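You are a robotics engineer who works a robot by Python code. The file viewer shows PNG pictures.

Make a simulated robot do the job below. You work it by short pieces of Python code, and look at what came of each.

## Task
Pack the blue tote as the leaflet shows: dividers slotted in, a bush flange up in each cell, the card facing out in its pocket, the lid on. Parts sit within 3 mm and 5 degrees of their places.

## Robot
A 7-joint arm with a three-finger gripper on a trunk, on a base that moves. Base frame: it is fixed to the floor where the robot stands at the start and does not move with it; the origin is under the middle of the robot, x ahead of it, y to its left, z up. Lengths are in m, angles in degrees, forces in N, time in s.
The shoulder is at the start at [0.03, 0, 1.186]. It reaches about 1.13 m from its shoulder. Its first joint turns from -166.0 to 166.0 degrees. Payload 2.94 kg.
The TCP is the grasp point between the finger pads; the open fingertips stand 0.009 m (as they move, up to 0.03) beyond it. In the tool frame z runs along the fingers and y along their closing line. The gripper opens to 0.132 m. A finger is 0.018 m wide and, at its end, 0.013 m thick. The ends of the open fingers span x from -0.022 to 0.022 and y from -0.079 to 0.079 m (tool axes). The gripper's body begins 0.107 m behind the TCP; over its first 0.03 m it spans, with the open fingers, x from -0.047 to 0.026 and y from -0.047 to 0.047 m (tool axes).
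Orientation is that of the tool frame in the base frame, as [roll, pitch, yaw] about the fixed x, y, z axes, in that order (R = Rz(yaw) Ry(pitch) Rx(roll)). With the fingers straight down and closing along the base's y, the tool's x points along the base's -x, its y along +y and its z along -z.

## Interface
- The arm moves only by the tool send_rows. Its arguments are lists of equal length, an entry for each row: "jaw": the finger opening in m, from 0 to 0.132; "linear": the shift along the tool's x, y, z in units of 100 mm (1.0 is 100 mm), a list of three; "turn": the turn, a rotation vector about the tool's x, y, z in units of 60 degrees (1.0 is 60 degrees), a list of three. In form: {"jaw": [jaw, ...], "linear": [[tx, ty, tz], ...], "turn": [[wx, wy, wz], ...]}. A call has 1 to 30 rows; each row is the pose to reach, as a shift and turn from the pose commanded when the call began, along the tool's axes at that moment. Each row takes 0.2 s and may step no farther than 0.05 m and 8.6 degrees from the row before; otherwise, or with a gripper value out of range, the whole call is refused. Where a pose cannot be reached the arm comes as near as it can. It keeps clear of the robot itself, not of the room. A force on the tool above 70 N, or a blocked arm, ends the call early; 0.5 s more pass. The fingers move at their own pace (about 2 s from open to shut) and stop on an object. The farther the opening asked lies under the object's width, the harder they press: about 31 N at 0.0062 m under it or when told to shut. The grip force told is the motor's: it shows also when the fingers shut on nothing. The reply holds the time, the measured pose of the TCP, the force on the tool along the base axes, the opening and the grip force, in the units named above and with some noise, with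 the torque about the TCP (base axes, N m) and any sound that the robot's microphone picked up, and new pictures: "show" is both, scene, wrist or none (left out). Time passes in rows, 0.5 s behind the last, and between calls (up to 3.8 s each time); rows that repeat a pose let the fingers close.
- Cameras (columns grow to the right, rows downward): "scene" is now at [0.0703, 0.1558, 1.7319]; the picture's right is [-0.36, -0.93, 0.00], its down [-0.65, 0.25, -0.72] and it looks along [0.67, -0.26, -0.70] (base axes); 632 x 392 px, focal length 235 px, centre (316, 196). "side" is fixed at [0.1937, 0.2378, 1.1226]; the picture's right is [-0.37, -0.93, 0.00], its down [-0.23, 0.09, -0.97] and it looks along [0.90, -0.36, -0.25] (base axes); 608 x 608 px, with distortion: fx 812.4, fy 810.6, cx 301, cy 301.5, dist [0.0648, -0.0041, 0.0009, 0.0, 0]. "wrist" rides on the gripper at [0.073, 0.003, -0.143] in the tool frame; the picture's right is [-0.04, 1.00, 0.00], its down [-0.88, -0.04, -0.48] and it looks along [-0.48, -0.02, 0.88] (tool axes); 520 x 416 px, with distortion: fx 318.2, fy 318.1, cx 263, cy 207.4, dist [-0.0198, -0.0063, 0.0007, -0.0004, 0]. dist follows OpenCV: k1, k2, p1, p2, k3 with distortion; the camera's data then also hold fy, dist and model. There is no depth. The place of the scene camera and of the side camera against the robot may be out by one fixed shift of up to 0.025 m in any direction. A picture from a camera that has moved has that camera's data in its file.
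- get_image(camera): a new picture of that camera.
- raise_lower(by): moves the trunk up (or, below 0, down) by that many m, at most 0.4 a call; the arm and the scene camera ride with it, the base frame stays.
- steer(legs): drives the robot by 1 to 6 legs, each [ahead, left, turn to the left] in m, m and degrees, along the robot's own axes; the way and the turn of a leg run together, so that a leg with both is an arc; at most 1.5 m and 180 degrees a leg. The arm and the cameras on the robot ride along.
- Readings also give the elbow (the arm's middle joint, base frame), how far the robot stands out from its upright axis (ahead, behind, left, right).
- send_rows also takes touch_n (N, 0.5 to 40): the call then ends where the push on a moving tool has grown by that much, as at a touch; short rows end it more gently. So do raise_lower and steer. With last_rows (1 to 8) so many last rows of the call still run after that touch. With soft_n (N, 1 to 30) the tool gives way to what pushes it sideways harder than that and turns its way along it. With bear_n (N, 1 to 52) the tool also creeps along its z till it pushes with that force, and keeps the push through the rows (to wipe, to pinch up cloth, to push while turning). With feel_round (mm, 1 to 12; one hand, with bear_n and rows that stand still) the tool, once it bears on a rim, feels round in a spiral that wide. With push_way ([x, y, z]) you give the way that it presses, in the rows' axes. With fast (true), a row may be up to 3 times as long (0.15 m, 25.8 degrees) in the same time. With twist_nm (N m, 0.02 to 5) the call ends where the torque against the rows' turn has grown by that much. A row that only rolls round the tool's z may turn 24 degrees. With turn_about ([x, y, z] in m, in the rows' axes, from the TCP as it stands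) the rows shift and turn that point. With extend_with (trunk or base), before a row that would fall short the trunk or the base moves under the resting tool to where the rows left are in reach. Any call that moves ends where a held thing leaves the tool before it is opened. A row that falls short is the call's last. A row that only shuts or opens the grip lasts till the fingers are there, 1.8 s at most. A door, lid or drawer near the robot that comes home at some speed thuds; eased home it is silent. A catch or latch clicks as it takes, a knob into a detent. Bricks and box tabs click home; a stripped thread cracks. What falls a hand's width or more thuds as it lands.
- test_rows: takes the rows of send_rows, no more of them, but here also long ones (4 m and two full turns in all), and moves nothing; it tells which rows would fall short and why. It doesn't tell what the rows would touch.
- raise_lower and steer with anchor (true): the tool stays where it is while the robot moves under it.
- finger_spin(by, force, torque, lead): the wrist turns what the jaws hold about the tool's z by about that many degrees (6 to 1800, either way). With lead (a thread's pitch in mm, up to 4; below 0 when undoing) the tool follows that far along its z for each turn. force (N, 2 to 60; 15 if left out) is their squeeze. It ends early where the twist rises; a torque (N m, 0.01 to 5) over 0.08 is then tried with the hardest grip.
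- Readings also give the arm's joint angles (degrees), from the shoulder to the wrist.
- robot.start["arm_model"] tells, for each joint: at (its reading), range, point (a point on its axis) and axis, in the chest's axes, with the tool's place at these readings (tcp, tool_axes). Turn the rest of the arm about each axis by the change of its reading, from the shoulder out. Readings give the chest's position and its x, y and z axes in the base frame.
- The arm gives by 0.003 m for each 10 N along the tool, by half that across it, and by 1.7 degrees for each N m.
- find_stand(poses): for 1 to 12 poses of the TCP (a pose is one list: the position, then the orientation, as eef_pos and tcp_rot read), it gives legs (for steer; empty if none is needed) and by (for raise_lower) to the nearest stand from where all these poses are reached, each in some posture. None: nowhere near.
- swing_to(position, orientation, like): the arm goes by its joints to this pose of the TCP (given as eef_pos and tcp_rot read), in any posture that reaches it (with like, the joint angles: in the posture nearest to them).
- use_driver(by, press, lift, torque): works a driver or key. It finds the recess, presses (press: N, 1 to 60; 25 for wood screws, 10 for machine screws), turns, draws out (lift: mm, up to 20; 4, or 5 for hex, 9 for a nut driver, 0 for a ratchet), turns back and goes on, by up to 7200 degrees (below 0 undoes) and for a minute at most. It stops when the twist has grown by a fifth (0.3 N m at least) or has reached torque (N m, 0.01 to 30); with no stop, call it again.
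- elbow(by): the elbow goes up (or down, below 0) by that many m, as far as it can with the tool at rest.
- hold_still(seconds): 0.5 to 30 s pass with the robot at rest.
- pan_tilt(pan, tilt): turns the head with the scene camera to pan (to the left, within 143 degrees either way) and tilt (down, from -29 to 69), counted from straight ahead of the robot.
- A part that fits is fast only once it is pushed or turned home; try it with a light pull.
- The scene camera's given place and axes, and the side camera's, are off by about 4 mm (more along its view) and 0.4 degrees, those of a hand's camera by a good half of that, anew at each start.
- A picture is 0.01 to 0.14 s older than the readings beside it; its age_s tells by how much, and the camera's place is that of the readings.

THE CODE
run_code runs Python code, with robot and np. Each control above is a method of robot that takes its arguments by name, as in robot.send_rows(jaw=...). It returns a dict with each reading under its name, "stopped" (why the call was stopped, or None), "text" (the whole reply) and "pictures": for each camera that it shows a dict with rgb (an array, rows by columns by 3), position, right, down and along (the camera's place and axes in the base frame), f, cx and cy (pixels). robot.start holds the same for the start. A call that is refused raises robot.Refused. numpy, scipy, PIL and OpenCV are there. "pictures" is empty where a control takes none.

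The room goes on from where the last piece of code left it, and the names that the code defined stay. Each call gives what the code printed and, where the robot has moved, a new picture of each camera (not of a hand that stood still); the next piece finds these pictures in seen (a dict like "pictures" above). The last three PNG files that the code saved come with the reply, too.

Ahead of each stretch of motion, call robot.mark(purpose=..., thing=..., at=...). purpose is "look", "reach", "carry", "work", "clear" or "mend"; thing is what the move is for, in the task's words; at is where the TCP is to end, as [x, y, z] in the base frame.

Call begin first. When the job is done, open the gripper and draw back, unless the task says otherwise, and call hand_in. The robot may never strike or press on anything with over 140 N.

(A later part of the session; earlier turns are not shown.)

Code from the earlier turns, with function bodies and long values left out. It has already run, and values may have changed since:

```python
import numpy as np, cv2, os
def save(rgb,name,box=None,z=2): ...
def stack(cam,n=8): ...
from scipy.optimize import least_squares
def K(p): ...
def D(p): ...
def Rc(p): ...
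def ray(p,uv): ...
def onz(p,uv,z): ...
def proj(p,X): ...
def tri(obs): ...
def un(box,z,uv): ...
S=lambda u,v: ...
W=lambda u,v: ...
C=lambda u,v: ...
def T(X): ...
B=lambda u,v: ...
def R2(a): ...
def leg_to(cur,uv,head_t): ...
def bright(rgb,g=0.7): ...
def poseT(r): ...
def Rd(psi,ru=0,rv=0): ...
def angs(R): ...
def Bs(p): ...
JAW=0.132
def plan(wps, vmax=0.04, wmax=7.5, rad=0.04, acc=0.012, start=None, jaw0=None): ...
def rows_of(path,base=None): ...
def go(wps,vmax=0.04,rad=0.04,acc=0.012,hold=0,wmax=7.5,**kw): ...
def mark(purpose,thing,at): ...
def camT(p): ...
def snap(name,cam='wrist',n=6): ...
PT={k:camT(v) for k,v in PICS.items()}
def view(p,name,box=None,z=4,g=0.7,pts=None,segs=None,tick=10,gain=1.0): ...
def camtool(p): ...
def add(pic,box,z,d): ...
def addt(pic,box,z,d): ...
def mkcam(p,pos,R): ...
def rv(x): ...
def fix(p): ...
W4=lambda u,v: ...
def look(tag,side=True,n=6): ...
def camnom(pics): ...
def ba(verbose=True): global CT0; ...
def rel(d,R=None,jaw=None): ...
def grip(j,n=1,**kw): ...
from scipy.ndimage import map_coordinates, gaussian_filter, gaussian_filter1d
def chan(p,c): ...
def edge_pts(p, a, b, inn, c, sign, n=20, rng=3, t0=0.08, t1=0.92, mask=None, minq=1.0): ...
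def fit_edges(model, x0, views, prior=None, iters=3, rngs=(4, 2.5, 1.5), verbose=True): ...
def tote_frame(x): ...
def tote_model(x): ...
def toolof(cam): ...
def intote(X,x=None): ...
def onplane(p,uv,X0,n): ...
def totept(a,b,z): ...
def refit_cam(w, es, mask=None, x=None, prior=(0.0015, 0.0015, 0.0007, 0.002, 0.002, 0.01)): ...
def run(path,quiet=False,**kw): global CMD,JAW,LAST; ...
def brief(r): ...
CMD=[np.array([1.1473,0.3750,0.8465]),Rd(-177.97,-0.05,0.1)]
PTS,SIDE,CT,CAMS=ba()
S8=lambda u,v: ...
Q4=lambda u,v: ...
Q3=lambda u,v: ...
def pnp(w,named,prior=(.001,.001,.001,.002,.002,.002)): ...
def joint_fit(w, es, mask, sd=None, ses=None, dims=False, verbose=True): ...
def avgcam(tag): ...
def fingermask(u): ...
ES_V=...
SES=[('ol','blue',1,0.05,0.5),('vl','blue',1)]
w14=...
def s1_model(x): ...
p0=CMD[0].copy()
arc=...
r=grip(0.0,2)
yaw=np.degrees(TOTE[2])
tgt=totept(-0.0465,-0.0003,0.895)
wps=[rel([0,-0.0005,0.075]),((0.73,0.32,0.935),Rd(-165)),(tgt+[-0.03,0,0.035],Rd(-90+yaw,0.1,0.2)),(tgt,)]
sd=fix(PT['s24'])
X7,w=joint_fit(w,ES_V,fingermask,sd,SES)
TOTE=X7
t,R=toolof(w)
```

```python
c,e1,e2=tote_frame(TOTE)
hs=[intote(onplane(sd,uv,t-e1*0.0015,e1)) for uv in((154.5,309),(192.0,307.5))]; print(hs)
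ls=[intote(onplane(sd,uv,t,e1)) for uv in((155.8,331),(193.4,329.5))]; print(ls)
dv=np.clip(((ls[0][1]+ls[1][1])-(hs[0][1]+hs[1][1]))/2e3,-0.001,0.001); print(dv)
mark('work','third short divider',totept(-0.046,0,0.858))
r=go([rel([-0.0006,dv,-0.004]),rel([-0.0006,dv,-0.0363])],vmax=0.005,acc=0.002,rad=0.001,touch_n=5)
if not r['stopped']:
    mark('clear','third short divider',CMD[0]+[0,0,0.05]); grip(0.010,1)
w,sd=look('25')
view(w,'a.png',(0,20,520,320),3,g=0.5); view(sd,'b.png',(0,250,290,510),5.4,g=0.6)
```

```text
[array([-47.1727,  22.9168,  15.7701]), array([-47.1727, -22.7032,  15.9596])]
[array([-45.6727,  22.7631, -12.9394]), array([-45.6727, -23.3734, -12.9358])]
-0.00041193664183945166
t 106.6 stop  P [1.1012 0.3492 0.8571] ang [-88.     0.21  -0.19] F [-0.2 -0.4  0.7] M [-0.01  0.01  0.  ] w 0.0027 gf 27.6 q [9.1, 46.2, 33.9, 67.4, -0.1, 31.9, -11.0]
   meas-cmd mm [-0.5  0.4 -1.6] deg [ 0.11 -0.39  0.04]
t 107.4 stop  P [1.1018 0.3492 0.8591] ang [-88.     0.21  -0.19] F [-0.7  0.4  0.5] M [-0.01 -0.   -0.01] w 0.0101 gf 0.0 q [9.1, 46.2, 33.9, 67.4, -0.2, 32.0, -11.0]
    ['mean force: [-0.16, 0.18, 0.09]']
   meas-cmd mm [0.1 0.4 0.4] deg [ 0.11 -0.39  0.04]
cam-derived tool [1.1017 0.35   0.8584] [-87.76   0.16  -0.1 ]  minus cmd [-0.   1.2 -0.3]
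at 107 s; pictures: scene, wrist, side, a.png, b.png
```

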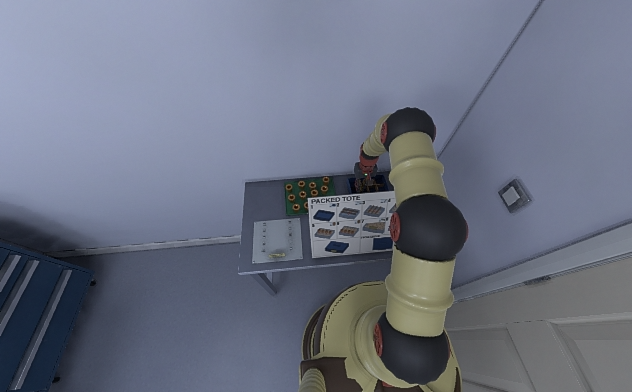

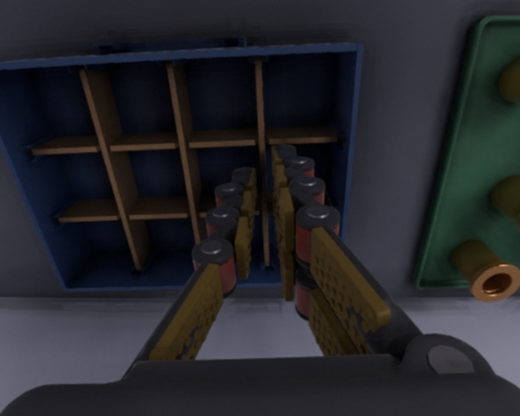

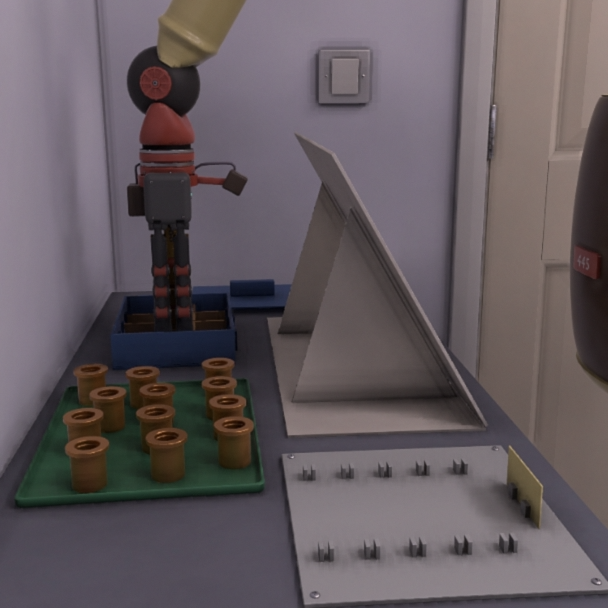

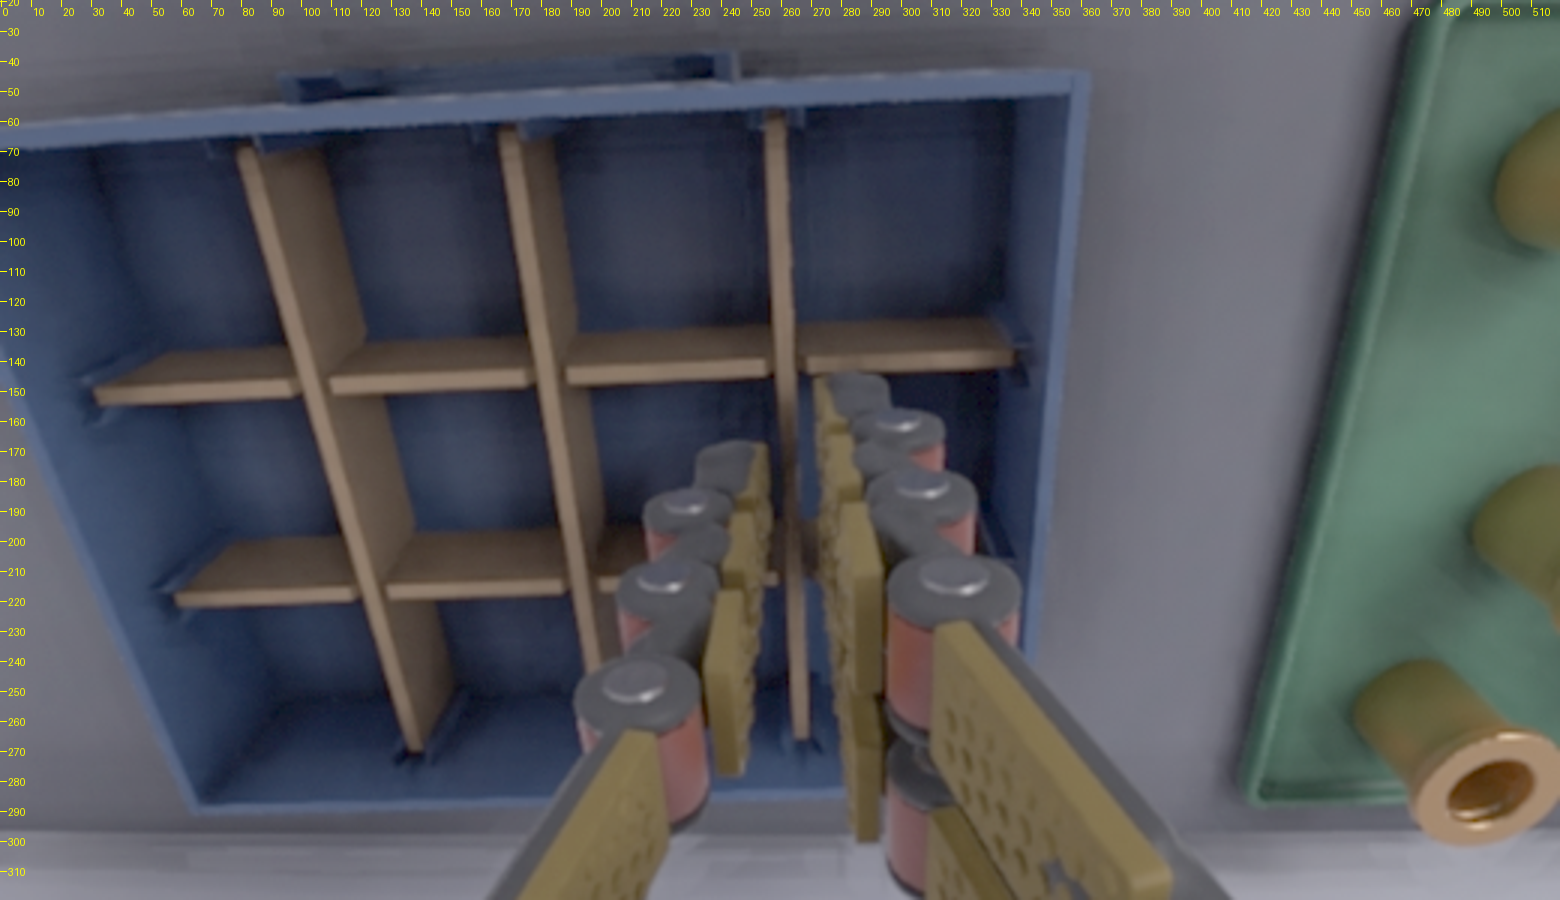

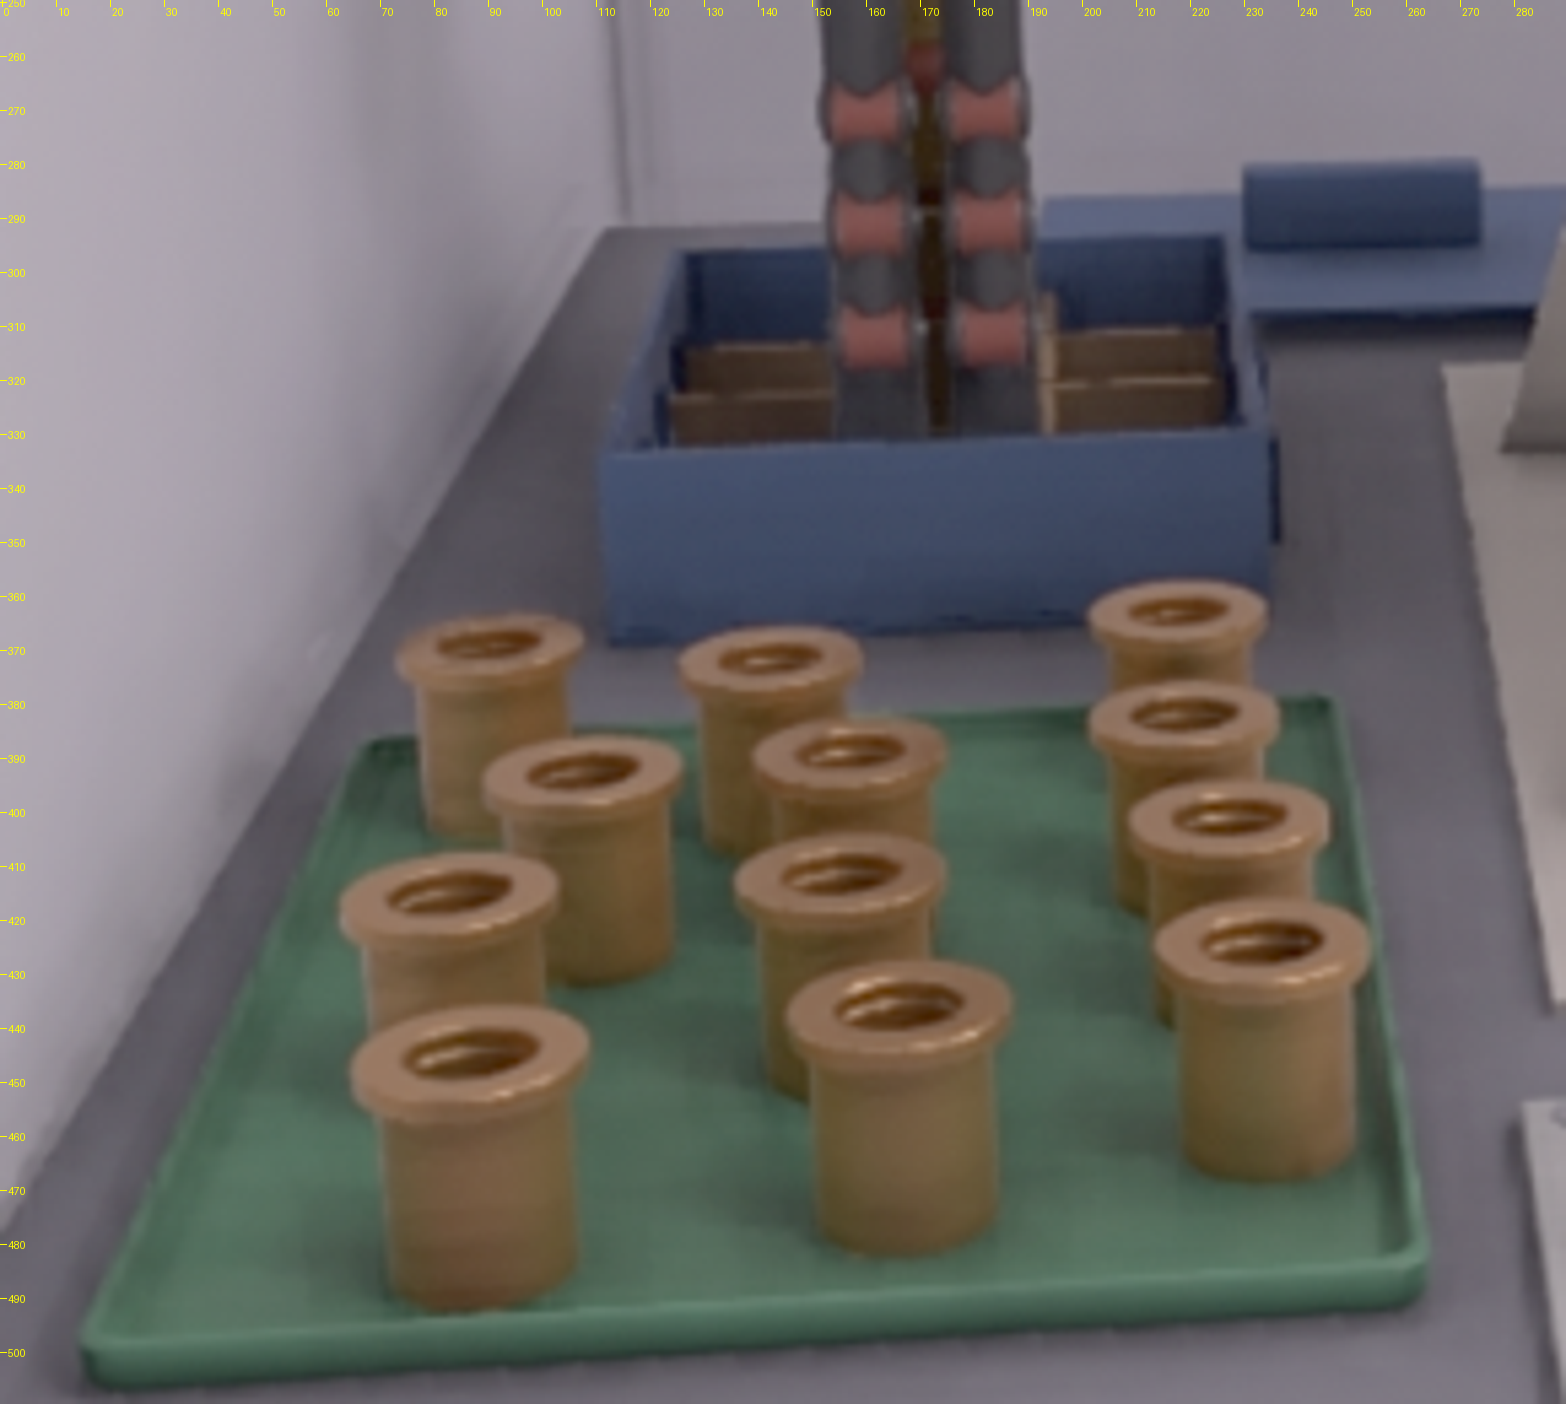

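```python
sd=fix(PT['s25'])
print('leaf far',onplane(sd,(295,132.5),np.array([1.257,0,0]),np.array([1.,0,0])),'near',onplane(sd,(333,152),np.array([0.841,0,0]),np.array([1.,0,0])))
print('leaf w3',onz(CAMS['w3'],(435.5,154),1.06),onz(CAMS['w3'],(0,172),1.06))
print('cam ext',onplane(sd,(248,182),np.array([1.102,0,0]),np.array([1.,0,0])),onplane(sd,(128,200),np.array([1.102,0,0]),np.array([1.,0,0])),onplane(sd,(127,95),np.array([1.102,0,0]),np.array([1.,0,0])))
w16=avgcam('16'); print('table edge',onz(w16,(60,267),0.793),onz(w16,(480,266.5),0.793))
for uu in(1.46,1.48,1.5,1.52): print('corner',onplane(sd,(114,270),np.array([uu,0,0]),np.array([1.,0,0])))
c3=PT['c3']; c2=PT['c2']; c0=PT['c0']
print('corner tri', [onplane(c0,(256,140),np.array([uu,0,0]),np.array([1.,0,0])) for uu in (1.47,1.5)], [onplane(c3,(423,175),np.array([uu,0,0]),np.array([1.,0,0])) for uu in (1.47,1.5)])
def circ_pts(p,c,rad,sign,ch='L',rng=2.5,n=36,mask=None,minq=2.0):
    I=gaussian_filter(chan(p,ch),0.6); out=[]
    A=np.linspace(0,2*np.pi,n,endpoint=False); E=np.c_[np.cos(A),np.sin(A),0*A]; Tn=np.c_[-np.sin(A),np.cos(A),0*A]
    q0=proj(p,c+rad*E); q1=proj(p,c+rad*E+Tn*1e-4); q2=proj(p,c+(rad+1e-4)*E); ss=np.arange(-rng-1,rng+1.01,0.1)
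    for a,u,u1,u2 in zip(A,q0,q1,q2):
        if not(3<u[0]<I.shape[1]-4 and 3<u[1]<I.shape[0]-4) or (mask is not None and mask(u)): continue
        d=(u1-u)/np.linalg.norm(u1-u); nn=np.array([-d[1],d[0]]); nn*=np.sign(nn@(u2-u))
        g=np.gradient(map_coordinates(I,[u[1]+ss*nn[1],u[0]+ss*nn[0]],order=3,prefilter=False),ss)*sign; g[:10]=g[-10:]=-9; i=np.argmax(g)
        if g[i]<minq or i<=10 or i>=len(ss)-11: continue
        out.append((a,u+ss[i]*nn,nn))
    return out
def fit_bush(views,c0,freez=False,freer=False,RR=(0.0172,0.0102),rngs=(5,2.5,1.5),zs=0.002):
    x=np.r_[c0,RR]; x0=x.copy(); pr=np.array([.01,.01,zs if freez else 1e-5,.002 if freer else 1e-5,.002 if freer else 1e-5])
    for rng in rngs:
        E=[]
        for p,mask in views:
            for k,sg in((3,-1),(4,1)):
                o=circ_pts(p,x[:3],x[k],sg,rng=rng,mask=mask)
                if o: E.append((p,k,np.array([a for a,_,_ in o]),np.array([a for _,a,_ in o]),np.array([a for _,_,a in o])))
        if not E: return x,0,9
        def parts(x): return np.concatenate([((proj(p,x[:3]+x[k]*np.c_[np.cos(A),np.sin(A),0*A])-uv)*nn).sum(1) for p,k,A,uv,nn in E])
        x=least_squares(lambda x:np.r_[parts(x)/0.4,(x-x0)/pr],x,x_scale=1e-3,loss='cauchy').x
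    d=parts(x); return x,int((np.abs(d)<0.7).sum()),float(np.median(np.abs(d)))
BU={n:PTS[n].copy() for n in PTS if n[0]=='b'}
BU['b20']=onz(sd,un((10,270),5.5,(425,964)),0.833)
s4=CAMS['s4']
vis=dict(w3='b03 b02 b01 b13 b12 b11 b23 b22 b21',w4='b00 b01 b02 b03 b12 b13',w5='b10 b11',w11='b10 b11',w14='b00 b01')
for n in sorted(BU):
    vs=[(s4,None)]+[(CAMS[k],None) for k in vis if n in vis[k]]
    x,k,m=fit_bush(vs,BU[n],freez=len(vs)>1,freer=True,rngs=(2,1.5)); print(n,BU[n],x,k,round(m,2)); BU[n]=x[:3]
```

```text
leaf far [1.257  0.1848 1.0579] near [0.841  0.1859 1.0606]
leaf w3 [0.8354 0.1881 1.06  ] [1.2424 0.1894 1.06  ]
cam ext [1.102  0.2544 1.0077] [1.102  0.3967 0.9881] [1.102  0.3906 1.1083]
table edge [1.4    0.4769 0.793 ] [0.9826 0.4776 0.793 ]
corner [1.46   0.469  0.8275]
corner [1.48   0.4719 0.8232]
corner [1.5    0.4747 0.819 ]
corner [1.52   0.4775 0.8147]
corner tri [array([1.47  , 0.4837, 0.8804]), array([1.5   , 0.4902, 0.8628])] [array([1.47  , 0.4572, 0.7926]), array([1.5   , 0.4904, 0.7452])]
Traceback (most recent call last):
  File "code46", line 38, in <module>
    vs=[(s4,None)]+[(CAMS[k],None) for k in vis if n in vis[k]]
                     ~~~~^^^
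KeyError: 'w14'
at 107 s; pictures: none, as the robot has not moved
```

```python
CAMS['w14']=w14
for n in sorted(BU):
    vs=[(s4,None)]+[(CAMS[k],None) for k in vis if n in vis[k]]
    x,k,m=fit_bush(vs,BU[n],freez=len(vs)>1,freer=True,rngs=(2,1.5)); print(n,BU[n],x,k,round(m,2)); BU[n]=x[:3]
def rects(op):
    h=op/2; return [(-.009,.009,-h-.0135,-h),(-.0225,.0225,h,h+.0135)]
def clr_circ(c,psi,op,others,rad=0.0175):
    R=Rd(psi)[:2,:2]; m=1
    for o in others:
        q=R.T@(np.array(o[:2])-c[:2])
        for x0,x1,y0,y1 in rects(op): m=min(m,np.hypot(max(x0-q[0],0,q[0]-x1),max(y0-q[1],0,q[1]-y1))-rad)
    return m
def clr_wall(c,psi,op):
    R=Rd(psi)[:2,:2]; P=np.array([c[:2]+R@np.array([x,y]) for x0,x1,y0,y1 in rects(op) for x in(x0,x1) for y in(y0,y1)])
    return min(0.0927-np.abs(P[:,0]).max(),0.0695-np.abs(P[:,1]).max())
def ranges(f,lo=-200,hi=21,thr=0.003):
    ps=np.arange(lo,hi); ok=np.array([f(p)>=thr for p in ps]); out=[];i=0
    while i<len(ps):
        if ok[i]:
            j=i
            while j+1<len(ps) and ok[j+1]: j+=1
            k=max(range(i,j+1),key=lambda k:f(ps[k])); out.append((int(ps[i]),int(ps[j]),int(ps[k]),round(f(ps[k])*1e3,1))); i=j
        i+=1
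    return out
for n in sorted(BU): print(n,ranges(lambda p:clr_circ(BU[n],p,0.043,[BU[m] for m in BU if m!=n])))
placed=[]
for a,b in[(23,46),(69,46),(-23,46),(-69,46),(23,0),(69,0),(-23,0),(-69,0),(23,-46),(69,-46),(-23,-46),(-69,-46)]:
    c=np.array([a,b])*1e-3
    print((a,b),'wall',ranges(lambda p:clr_wall(c,p,0.040),thr=0.002),'both',ranges(lambda p:min(clr_wall(c,p,0.040),clr_circ(c,p,0.040,placed)),thr=0.002)); placed.append(c)
```

```text
b00 [0.7799 0.2792 0.833 ] [0.7807 0.2796 0.8331 0.0173 0.0099] 196 0.18
b01 [0.8348 0.2844 0.8334] [0.8357 0.2847 0.8336 0.0173 0.0098] 257 0.31
b02 [0.8875 0.2926 0.8331] [0.8877 0.2929 0.8334 0.0173 0.0096] 201 0.32
b03 [0.9474 0.2943 0.833 ] [0.9472 0.2949 0.8335 0.0174 0.0095] 179 0.38
b10 [0.7606 0.3354 0.833 ] [0.7611 0.3357 0.8332 0.0173 0.0099] 192 0.2
b11 [0.816  0.349  0.8328] [0.8163 0.3491 0.8336 0.0172 0.0097] 252 0.32
b12 [0.8744 0.352  0.8329] [0.8746 0.3522 0.8335 0.0173 0.0095] 201 0.31
b13 [0.927  0.3714 0.8331] [0.927  0.3717 0.8335 0.0174 0.0094] 196 0.35
b20 [0.7502 0.3983 0.833 ] [0.7507 0.3985 0.833  0.0173 0.0098] 70 0.18
b21 [0.8139 0.412  0.8337] [0.8138 0.4123 0.8336 0.0173 0.0095] 133 0.11
b22 [0.8693 0.3982 0.8332] [0.8689 0.3984 0.8336 0.0172 0.0094] 139 0.19
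b23 [0.9411 0.4256 0.833 ] [0.9407 0.4259 0.8334 0.0174 0.0092] 140 0.19
b00 [(-181, -140, -161, np.float64(6.9)), (-116, -109, -113, np.float64(4.4)), (-60, 20, -30, np.float64(18.5))]
b01 [(-200, -136, -163, np.float64(14.7)), (-33, 20, -8, np.float64(14.9))]
b02 [(-191, -144, -168, np.float64(8.2)), (-26, 20, -13, np.float64(8.7))]
b03 [(-200, -133, -178, np.float64(25.0)), (-109, -67, -88, np.float64(7.1)), (-43, 20, 15, np.float64(26.9))]
b10 [(-200, -26, -117, np.float64(11.4)), (-1, 20, 19, np.float64(6.9))]
b11 [(-200, -126, -178, np.float64(10.7)), (-88, -65, -76, np.float64(4.3)), (-27, 20, 2, np.float64(10.7))]
b12 [(-105, -92, -98, np.float64(4.9)), (-75, -69, -70, np.float64(3.3)), (-40, -33, -36, np.float64(5.3))]
b13 [(-200, -188, -194, np.float64(3.4)), (-144, -120, -131, np.float64(8.9)), (-75, -64, -70, np.float64(3.3)), (-19, -8, -14, np.float64(3.4)), (8, 20, 20, np.float64(7.6))]
b20 [(-200, 20, -123, np.float64(20.9))]
b21 [(-200, 20, -147, np.float64(12.8))]
b22 [(-116, -93, -104, np.float64(4.2))]
b23 [(-200, -188, -194, np.float64(3.4)), (-172, -65, -127, np.float64(25.1)), (-21, -8, -14, np.float64(3.4))]
(23, 46) wall [(-87, -67, -76, np.float64(6.5))] both [(-87, -67, -76, np.float64(6.5))]
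(69, 46) wall [] both []
(-23, 46) wall [(-87, -67, -76, np.float64(6.5))] both []
(-69, 46) wall [] both []
(23, 0) wall [(-200, 20, -90, np.float64(36.2))] both [(-114, -38, -76, np.float64(15.6))]
(69, 0) wall [(-177, -157, -166, np.float64(6.7)), (-23, -3, -14, np.float64(6.7))] both []
(-23, 0) wall [(-200, 20, -90, np.float64(36.2))] both [(-52, -38, -45, np.float64(6.0))]
(-69, 0) wall [(-200, -183, -194, np.float64(6.7)), (3, 20, 14, np.float64(6.7))] both []
(23, -46) wall [(-113, -93, -104, np.float64(6.5))] both [(-113, -93, -104, np.float64(6.3))]
(69, -46) wall [] both []
(-23, -46) wall [(-113, -93, -104, np.float64(6.5))] both []
(-69, -46) wall [] both []
at 107 s; pictures: none, as the robot has not moved
```

```python
TIP=0.0355; DEPTH=0.005; BTOP=0.8335; OPEN=0.042; ZT=0.922
N=[26]
def fmask(u): return u[1]>350 or (u[1]>138 and 205-(u[1]-138)*0.55<u[0]<322+(u[1]-138)*0.55)
def bmask(u):  # only the fingers themselves, round a held bush
    return u[1]>350 or (u[1]>138 and u[0]>292) or (u[1]>163 and u[0]<238)
def lookw():
    tag=str(N[0]); N[0]+=1; snap('w'+tag,n=6); snap('s'+tag,'side',n=4); return avgcam(tag),fix(PT['s'+tag])
def auto_es(w):
    q=intote(w['position']); es=[]
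    for k,inside in(('n',q[0]+95.6),('f',95.6-q[0]),('r',q[1]+72.5),('l',72.5-q[1])):
        rs=[(0.02,0.28),(0.72,0.98)] if k=='r' else [(0.04,0.5),(0.5,0.96)]
        for a,b in rs:
            if inside>-2: es.append(('o'+k,'blue',1,a,b))
            elif inside<-15: es.append(('o'+k,'L',1,a,b))
            if abs(inside-3)>12: es.append(('i'+k,'L',-1,a,b))
    return es
REM=dict(BU); OT=np.array([0.0003,0.0003,-0.001]); OP=np.array([0.0005,0.0006,-0.0002])
def approach(n,psi):
    global CUR
    CUR=n; b=REM[n]; print(n,'finger room mm',round(clr_circ(b,psi,OPEN,[REM[m] for m in REM if m!=n])*1e3,1))
    g=np.array([b[0],b[1],BTOP-DEPTH+TIP]); mark('reach','bush',g)
    pre=g-OT+[0,0,0.013]; up=np.array([CMD[0][0],CMD[0][1],0.902]); top=np.array([pre[0],pre[1],0.902])
    run(plan([(up,),(top,Rd(psi),OPEN),(pre,)],rad=0.025))
    w,sd=lookw(); t,R=toolof(w)
    x,k,m=fit_bush([(w,bmask)],np.r_[b[:2],BTOP],RR=(0.0173,0.0096)); d=x[:3]-t
    print('bush from tool mm',(d*1e3).round(1),'n',k,'med',round(m,2),'moved',((x[:3]-b)*1e3).round(1))
    return w,sd,x,d,k,R
def circ(c,r_,n=24):
    A=np.linspace(0,2*np.pi,n+1); P=c+r_*np.c_[np.cos(A),np.sin(A),0*A]; return list(zip(P[:-1],P[1:]))
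mark('clear','third short divider',CMD[0]+[0,0,0.044])
w,sd,x,d,k,R=approach('b23',-90)
view(w,'a.png',(130,60,400,300),5,segs=circ(x[:3],x[3])+circ(x[:3],x[4])); view(sd,'b.png',(0,60,200,430),4)
```

```text
b23 finger room mm 15.0
t 110.4 stop  P [0.942  0.4255 0.8774] ang [-89.9  -0.1  -0.4] F [-0.   0.1  0.3] M [0.02 0.03 0.01] w 0.0421 gf 0.0 q [-4.6, 54.3, 26.9, 56.7, -0.5, 41.8, 5.0]
   meas-cmd mm [ 1.5 -0.1 -0.6] deg [-0.1 -0.4  0.1]
bush from tool mm [ -1.1  -0.1 -43.4] n 65 med 0.19 moved [0.6 0.2 0.1]
at 110 s; pictures: scene, wrist, side, a.png, b.png
```

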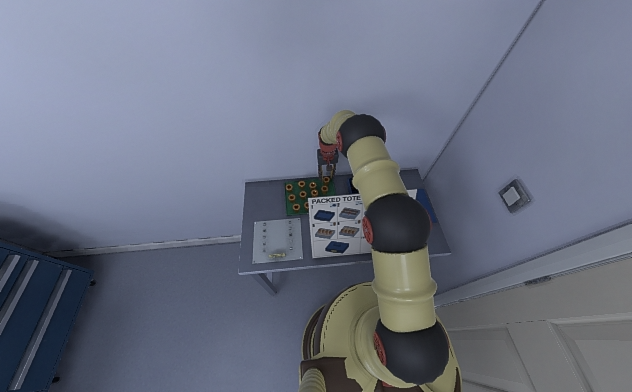

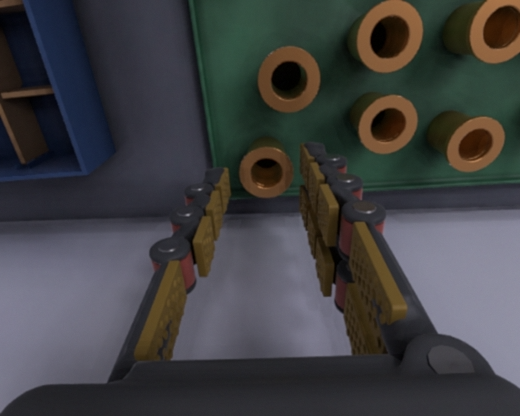

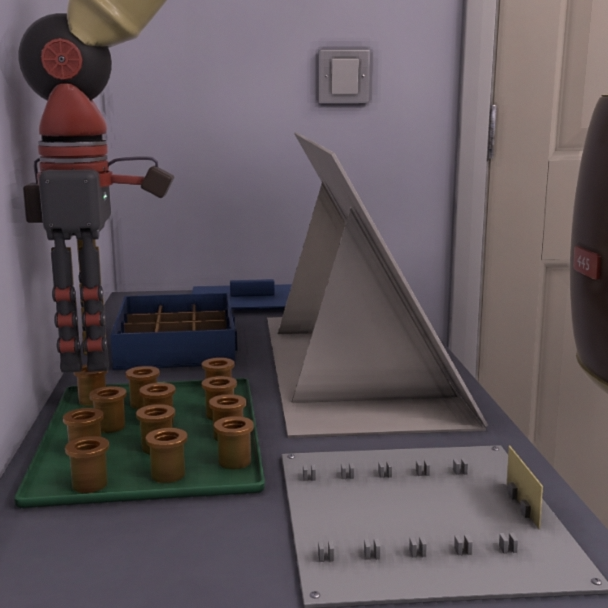

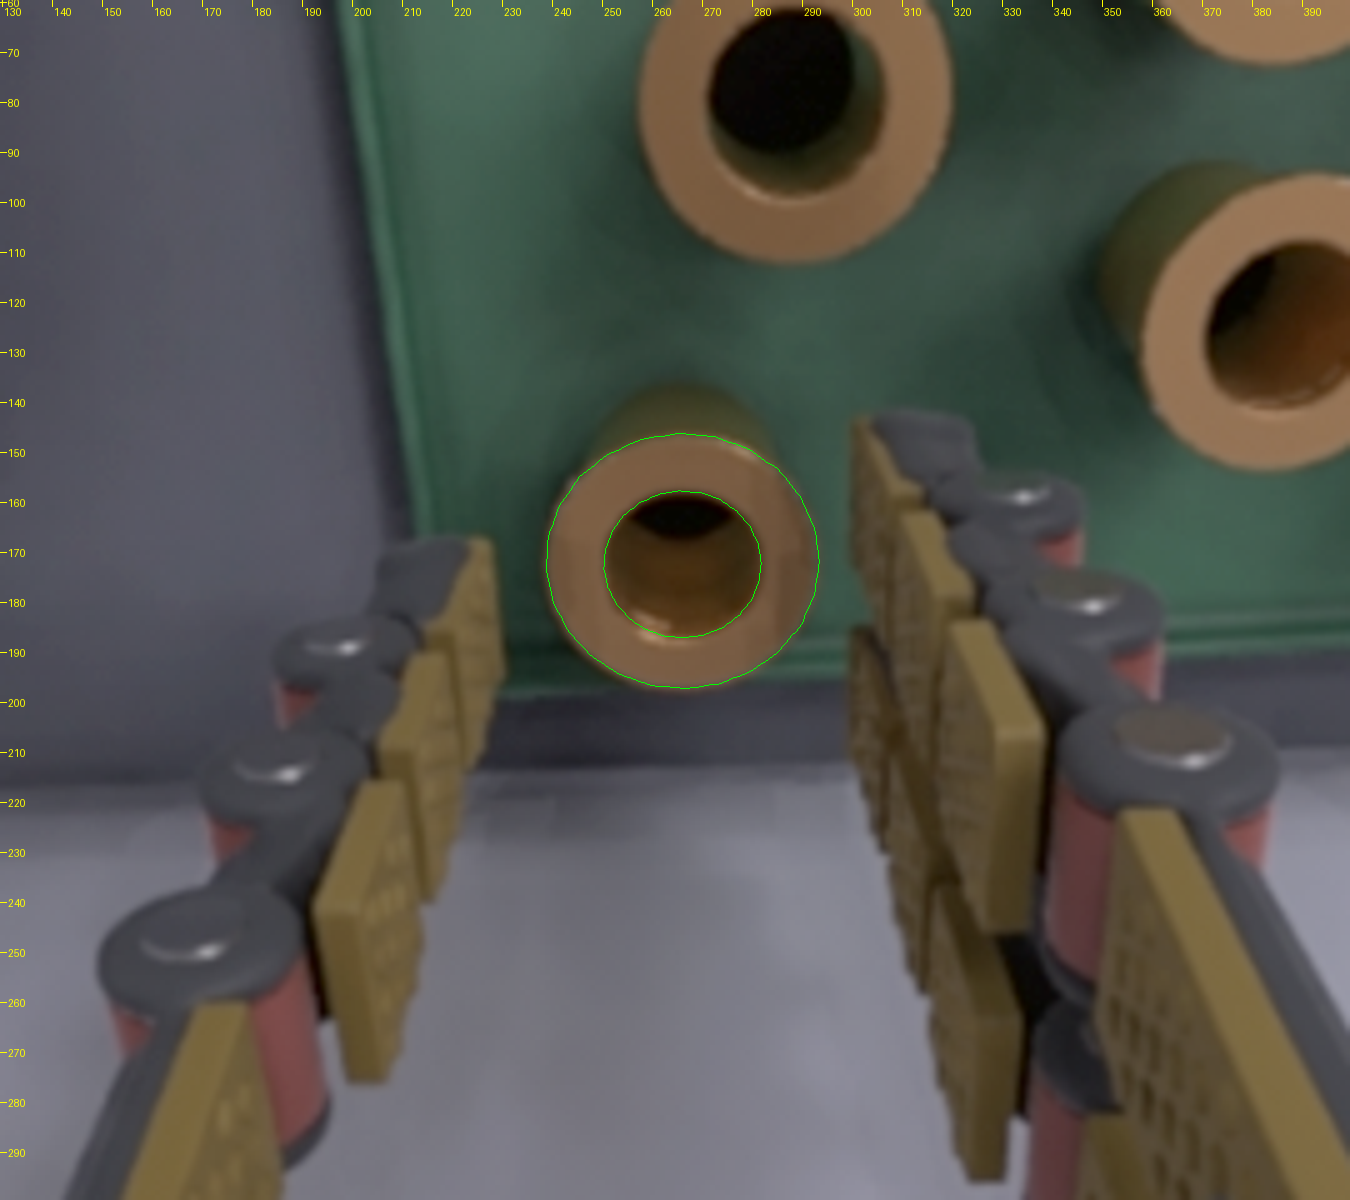

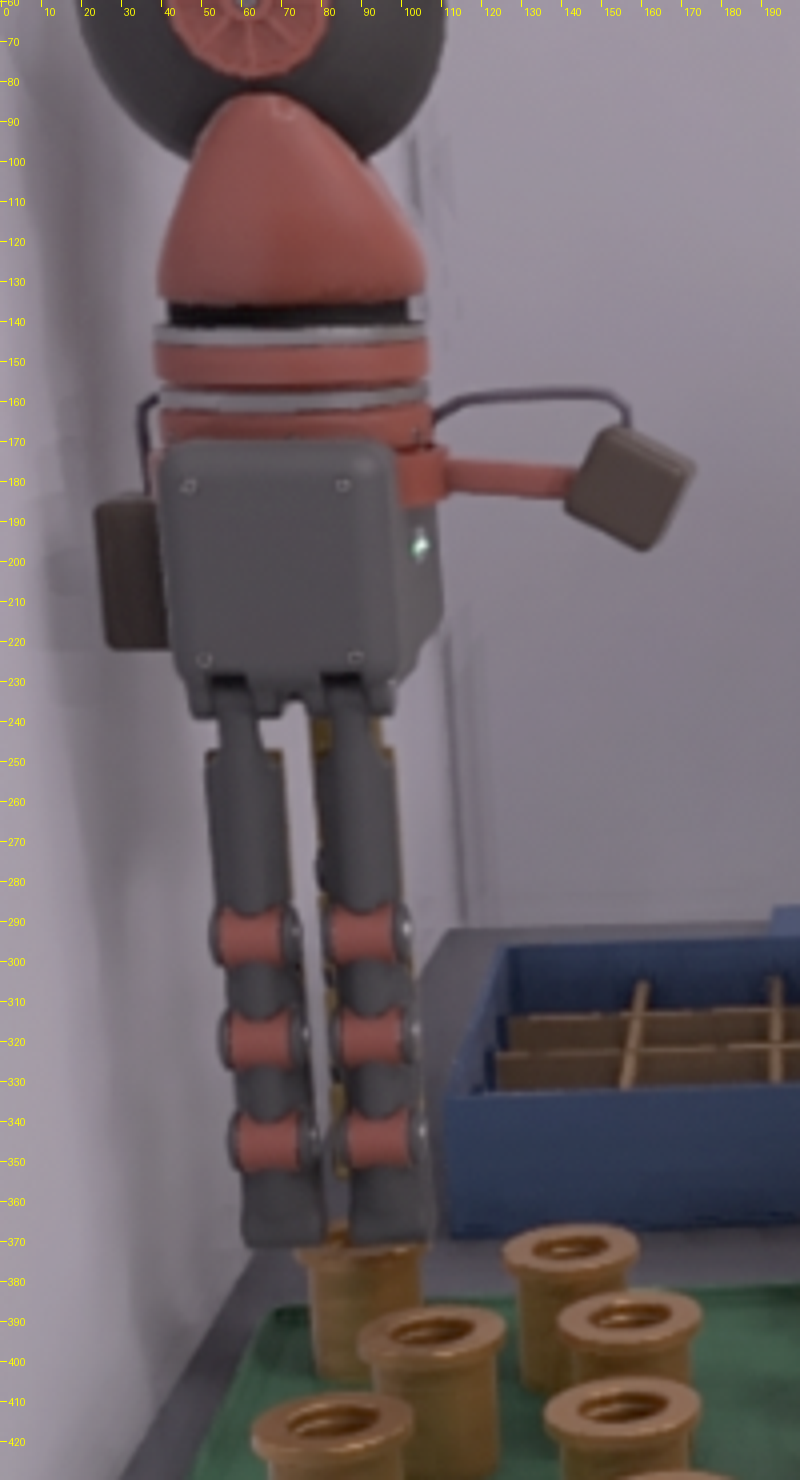

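```python
t,R=toolof(w); print('tip z',onplane(sd,(84,371.3),t-np.array([0.029,0,0]),np.array([1.,0,0])),'tool',t)
def grasp(d,R,depth=DEPTH):
    dz=d[2]+TIP-depth; lat=d[:2]-R[:2,2]*(TIP-depth); assert np.linalg.norm(lat)<0.004 and -0.018<dz<-0.008,(lat,dz)
    r=go([rel([lat[0],lat[1],-0.004]),rel([lat[0],lat[1],dz])],vmax=0.005,acc=0.004,rad=0.002,touch_n=4,quiet=True)
    if r['stopped']: brief(r); raise RuntimeError('touch')
    r=grip(0.028,1); assert 0.029<r['grip_width']<0.037 and r['grip_force']>10
    REM.pop(CUR)
def carry(cell,psi,zpre=0.888,via=None):
    global TOTE,CELL
    CELL=np.array(cell)*1e-3; tg=totept(CELL[0],CELL[1],zpre)-OP; mark('carry','bush',totept(CELL[0],CELL[1],0.868))
    up=np.array([CMD[0][0],CMD[0][1],ZT]); top=np.array([tg[0],tg[1],ZT]); Rt=Rd(psi+np.degrees(TOTE[2]))
    run(plan([(up,)]+(via or [])+[(top,Rt),(tg,)],rad=0.016))
    return check_held()
def check_held():
    global TOTE
    w,sd=lookw(); X7,w=joint_fit(w,auto_es(w),fmask,verbose=False); t,R=toolof(w)
    x,k,m=fit_bush([(w,bmask)],t+R[:,2]*(TIP-DEPTH),RR=(0.0173,0.0096)); TOTE=X7
    inh=R.T@(x[:3]-t); q=intote(x[:3]+R[:,2]*0.02); err=q[:2]-CELL*1e3
    print('in hand',(inh*1e3).round(1),'n',k,round(m,2),'| in tote',q.round(1),'err',err.round(1),'tool z',t[2].round(4))
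    return w,sd,x,err,t
grasp(d,R)
w,sd,x,err,t=carry((23,46),-76,via=[((1.02,0.405,ZT),)])
view(w,'a.png',None,3,g=0.6,tick=20,segs=circ(x[:3],x[3])+circ(x[:3],x[4])+[v[:2] for v in tote_model(TOTE).values()]); view(sd,'b.png',(95,250,250,380),8,g=0.5)
```

```text
tip z [0.9134 0.427  0.8403] tool [0.9424 0.4262 0.8769]
t 112.6 stop  P [0.9398 0.4253 0.8648] ang [-89.8  -0.1  -0. ] F [-0.4 -0.3 -1.2] M [0.   0.03 0.  ] w 0.0338 gf 23.1 q [-4.6, 55.7, 26.8, 55.8, 0.0, 41.4, 4.5]
    ['mean force: [0.23, 0.19, -0.16]']
   meas-cmd mm [ 0.7 -0.3 -0.3] deg [-0.1 -0.   0.2]
t 116.0 stop  P [1.1692 0.3974 0.8884] ang [-73.9    0.1    0.03] F [-0.7 -0.  -1.8] M [0.03 0.04 0.03] w 0.0338 gf 23.0 q [14.0, 51.6, 27.8, 59.3, 0.1, 41.0, -30.1]
   meas-cmd mm [-0.3  0.1  0.2] deg [0.1  0.03 0.04]
tote [1.1475 0.3515 0.0373 0.8378 0.1912 0.1449 0.0029] 2.14 cam shift [ 0.  -0.  -0.8] [-0.01  0.   -0.  ]
in hand [ 0.2  0.3 30.5] n 61 0.11 | in tote [23.7 45.2 -0.4] err [ 0.7 -0.8] tool z 0.8879
at 116 s; pictures: scene, wrist, side, a.png, b.png
```

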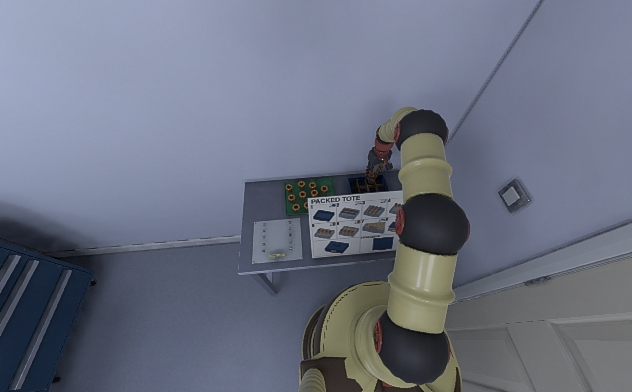

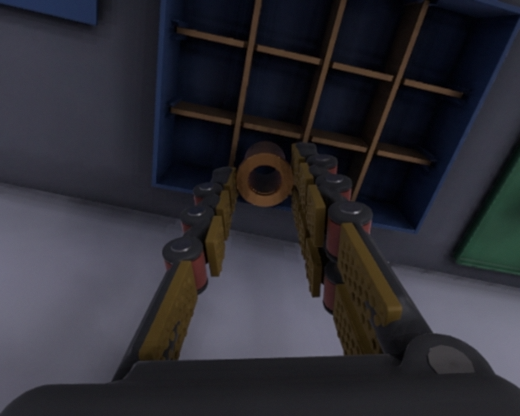

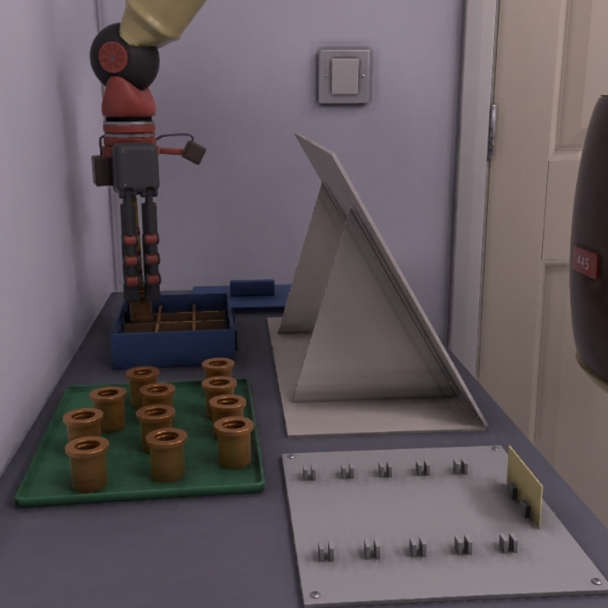

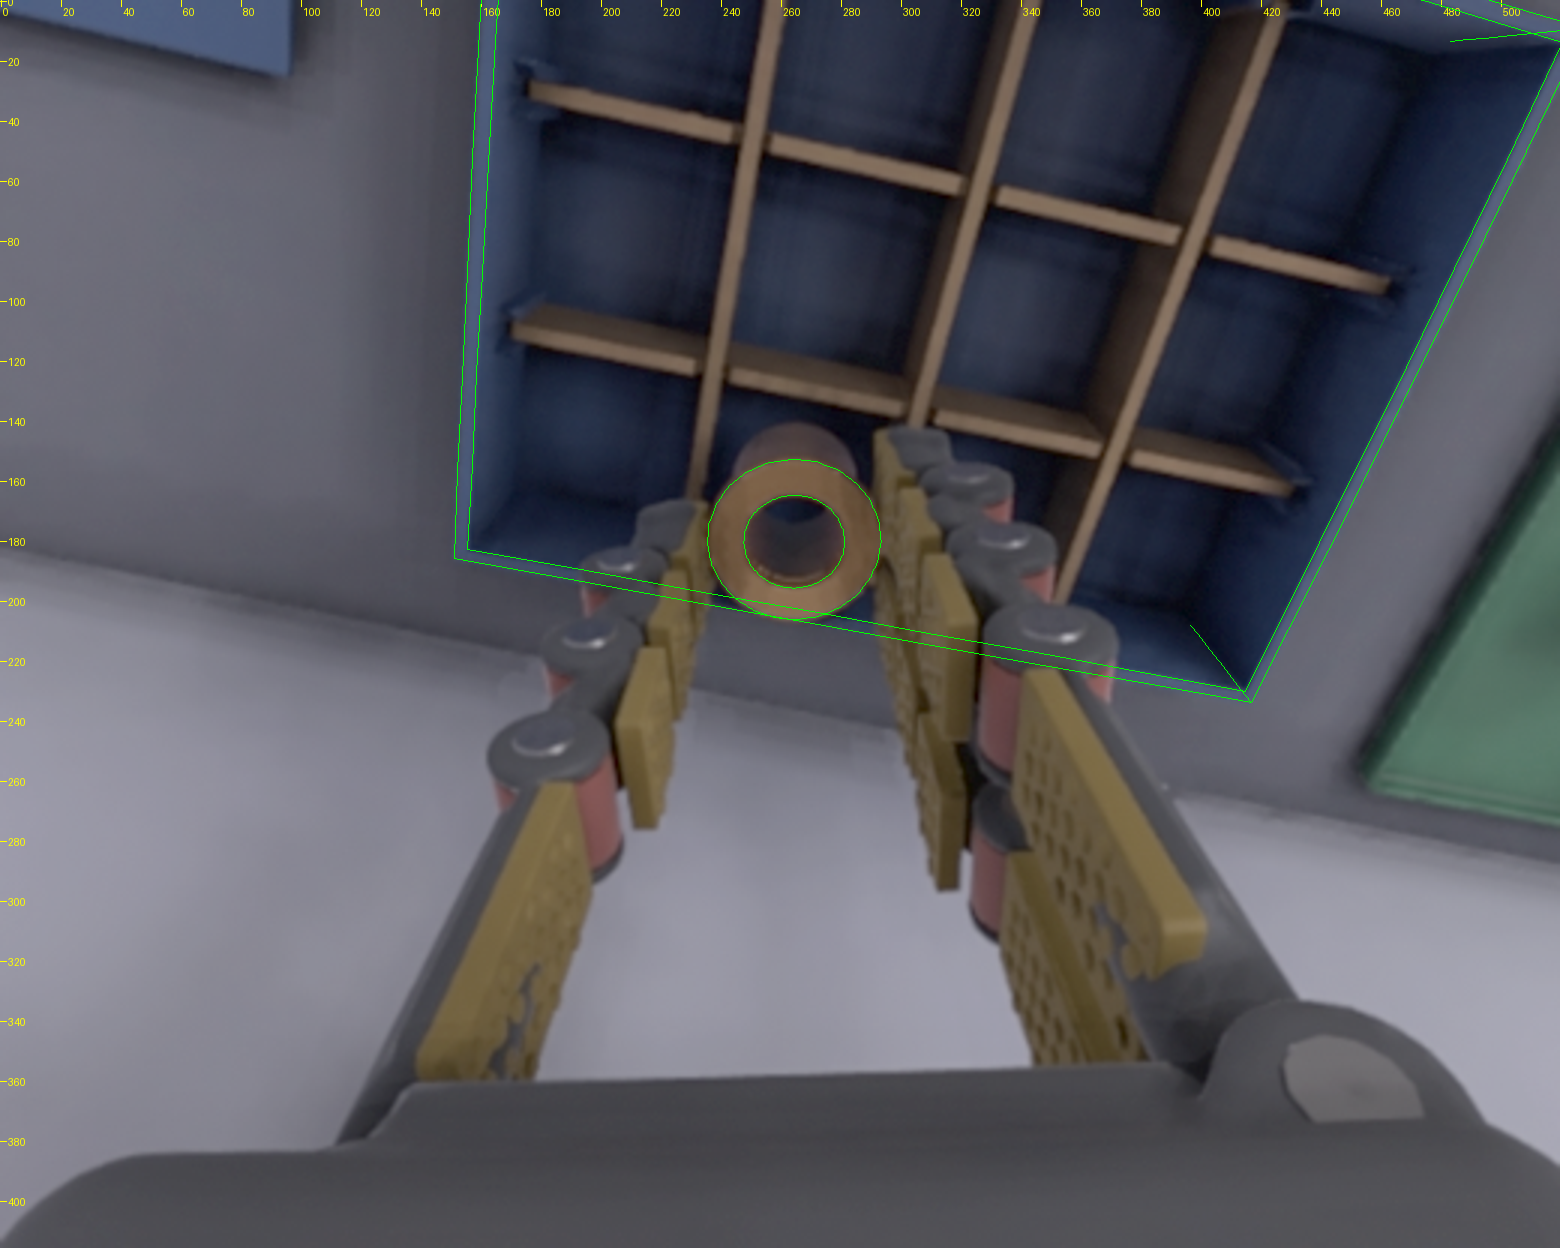

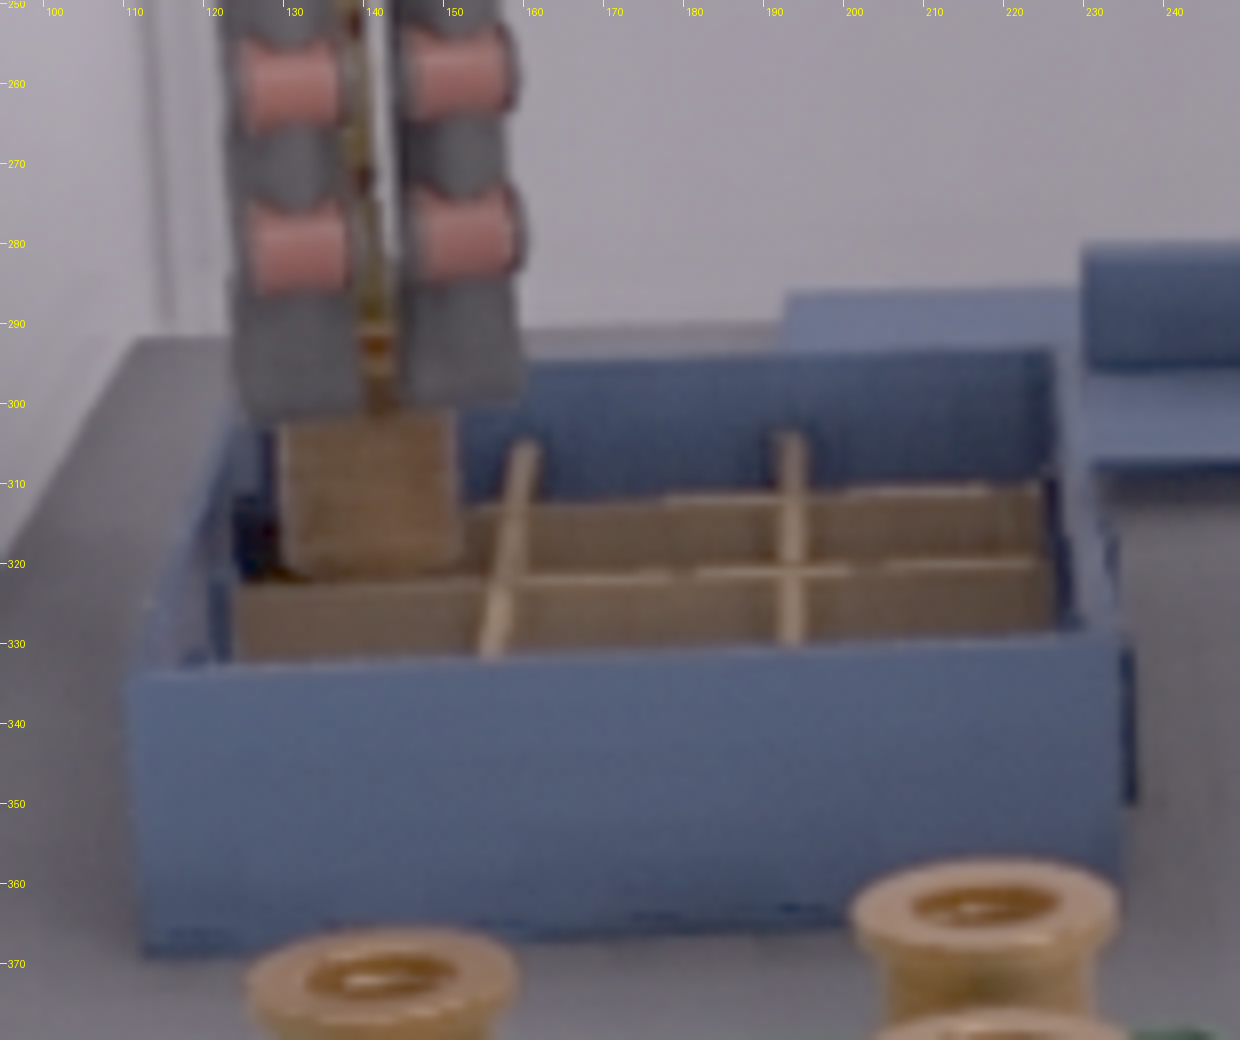

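```python
def aim(c): return np.array([np.sign(c[0])*(69.4 if abs(c[0])>0.05 else 23.0),np.sign(round(c[1],3))*46.4])
def place(err,t,ztool,touch=3):
    e=(err+CELL*1e3-aim(CELL))*1e-3; assert np.linalg.norm(e)<0.004,e
    c,e1,e2=tote_frame(TOTE); lat=-(e1*e[0]+e2*e[1]); dz=ztool-t[2]
    r=go([rel(lat+[0,0,-0.004]),rel(lat+[0,0,dz])],vmax=0.005,acc=0.003,rad=0.002,touch_n=touch)
    return r
def release():
    global TOTE
    mark('clear','bush',[CMD[0][0],CMD[0][1],0.902]); grip(OPEN,1,quiet=True)
    w,sd=lookw(); X7,w=joint_fit(w,auto_es(w),fmask,verbose=False); t,R=toolof(w); TOTE=X7
    m2=lambda u:u[1]>350 or (u[1]>138 and u[0]>298) or (u[1]>163 and u[0]<231)
    x,k,m=fit_bush([(w,m2)],totept(CELL[0],CELL[1],BREST),RR=(0.0173,0.0096)); q=intote(x[:3])
    print('set: in tote',q.round(1),'err',(q[:2]-CELL*1e3).round(1),'n',k,round(m,2),'tool z',t[2].round(4))
    return w,sd,x
BREST=0.8345
r=place(err,t,0.8625)
```

```text
t 118.0 stop stopped in row 6: the force on the tool changed by as much as was aske P [1.1682 0.3983 0.8636] ang [-73.9   -0.03   0.1 ] F [-0.9 -0.5 -1.3] M [-0.01 -0.01  0.01] w 0.0338 gf 23.2 q [13.9, 54.4, 27.7, 57.5, 0.1, 40.1, -30.0]
   meas-cmd mm [-0.6 -0.1 -0.2] deg [-0.03  0.1   0.04]
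at 118 s; pictures: scene, wrist, side
```

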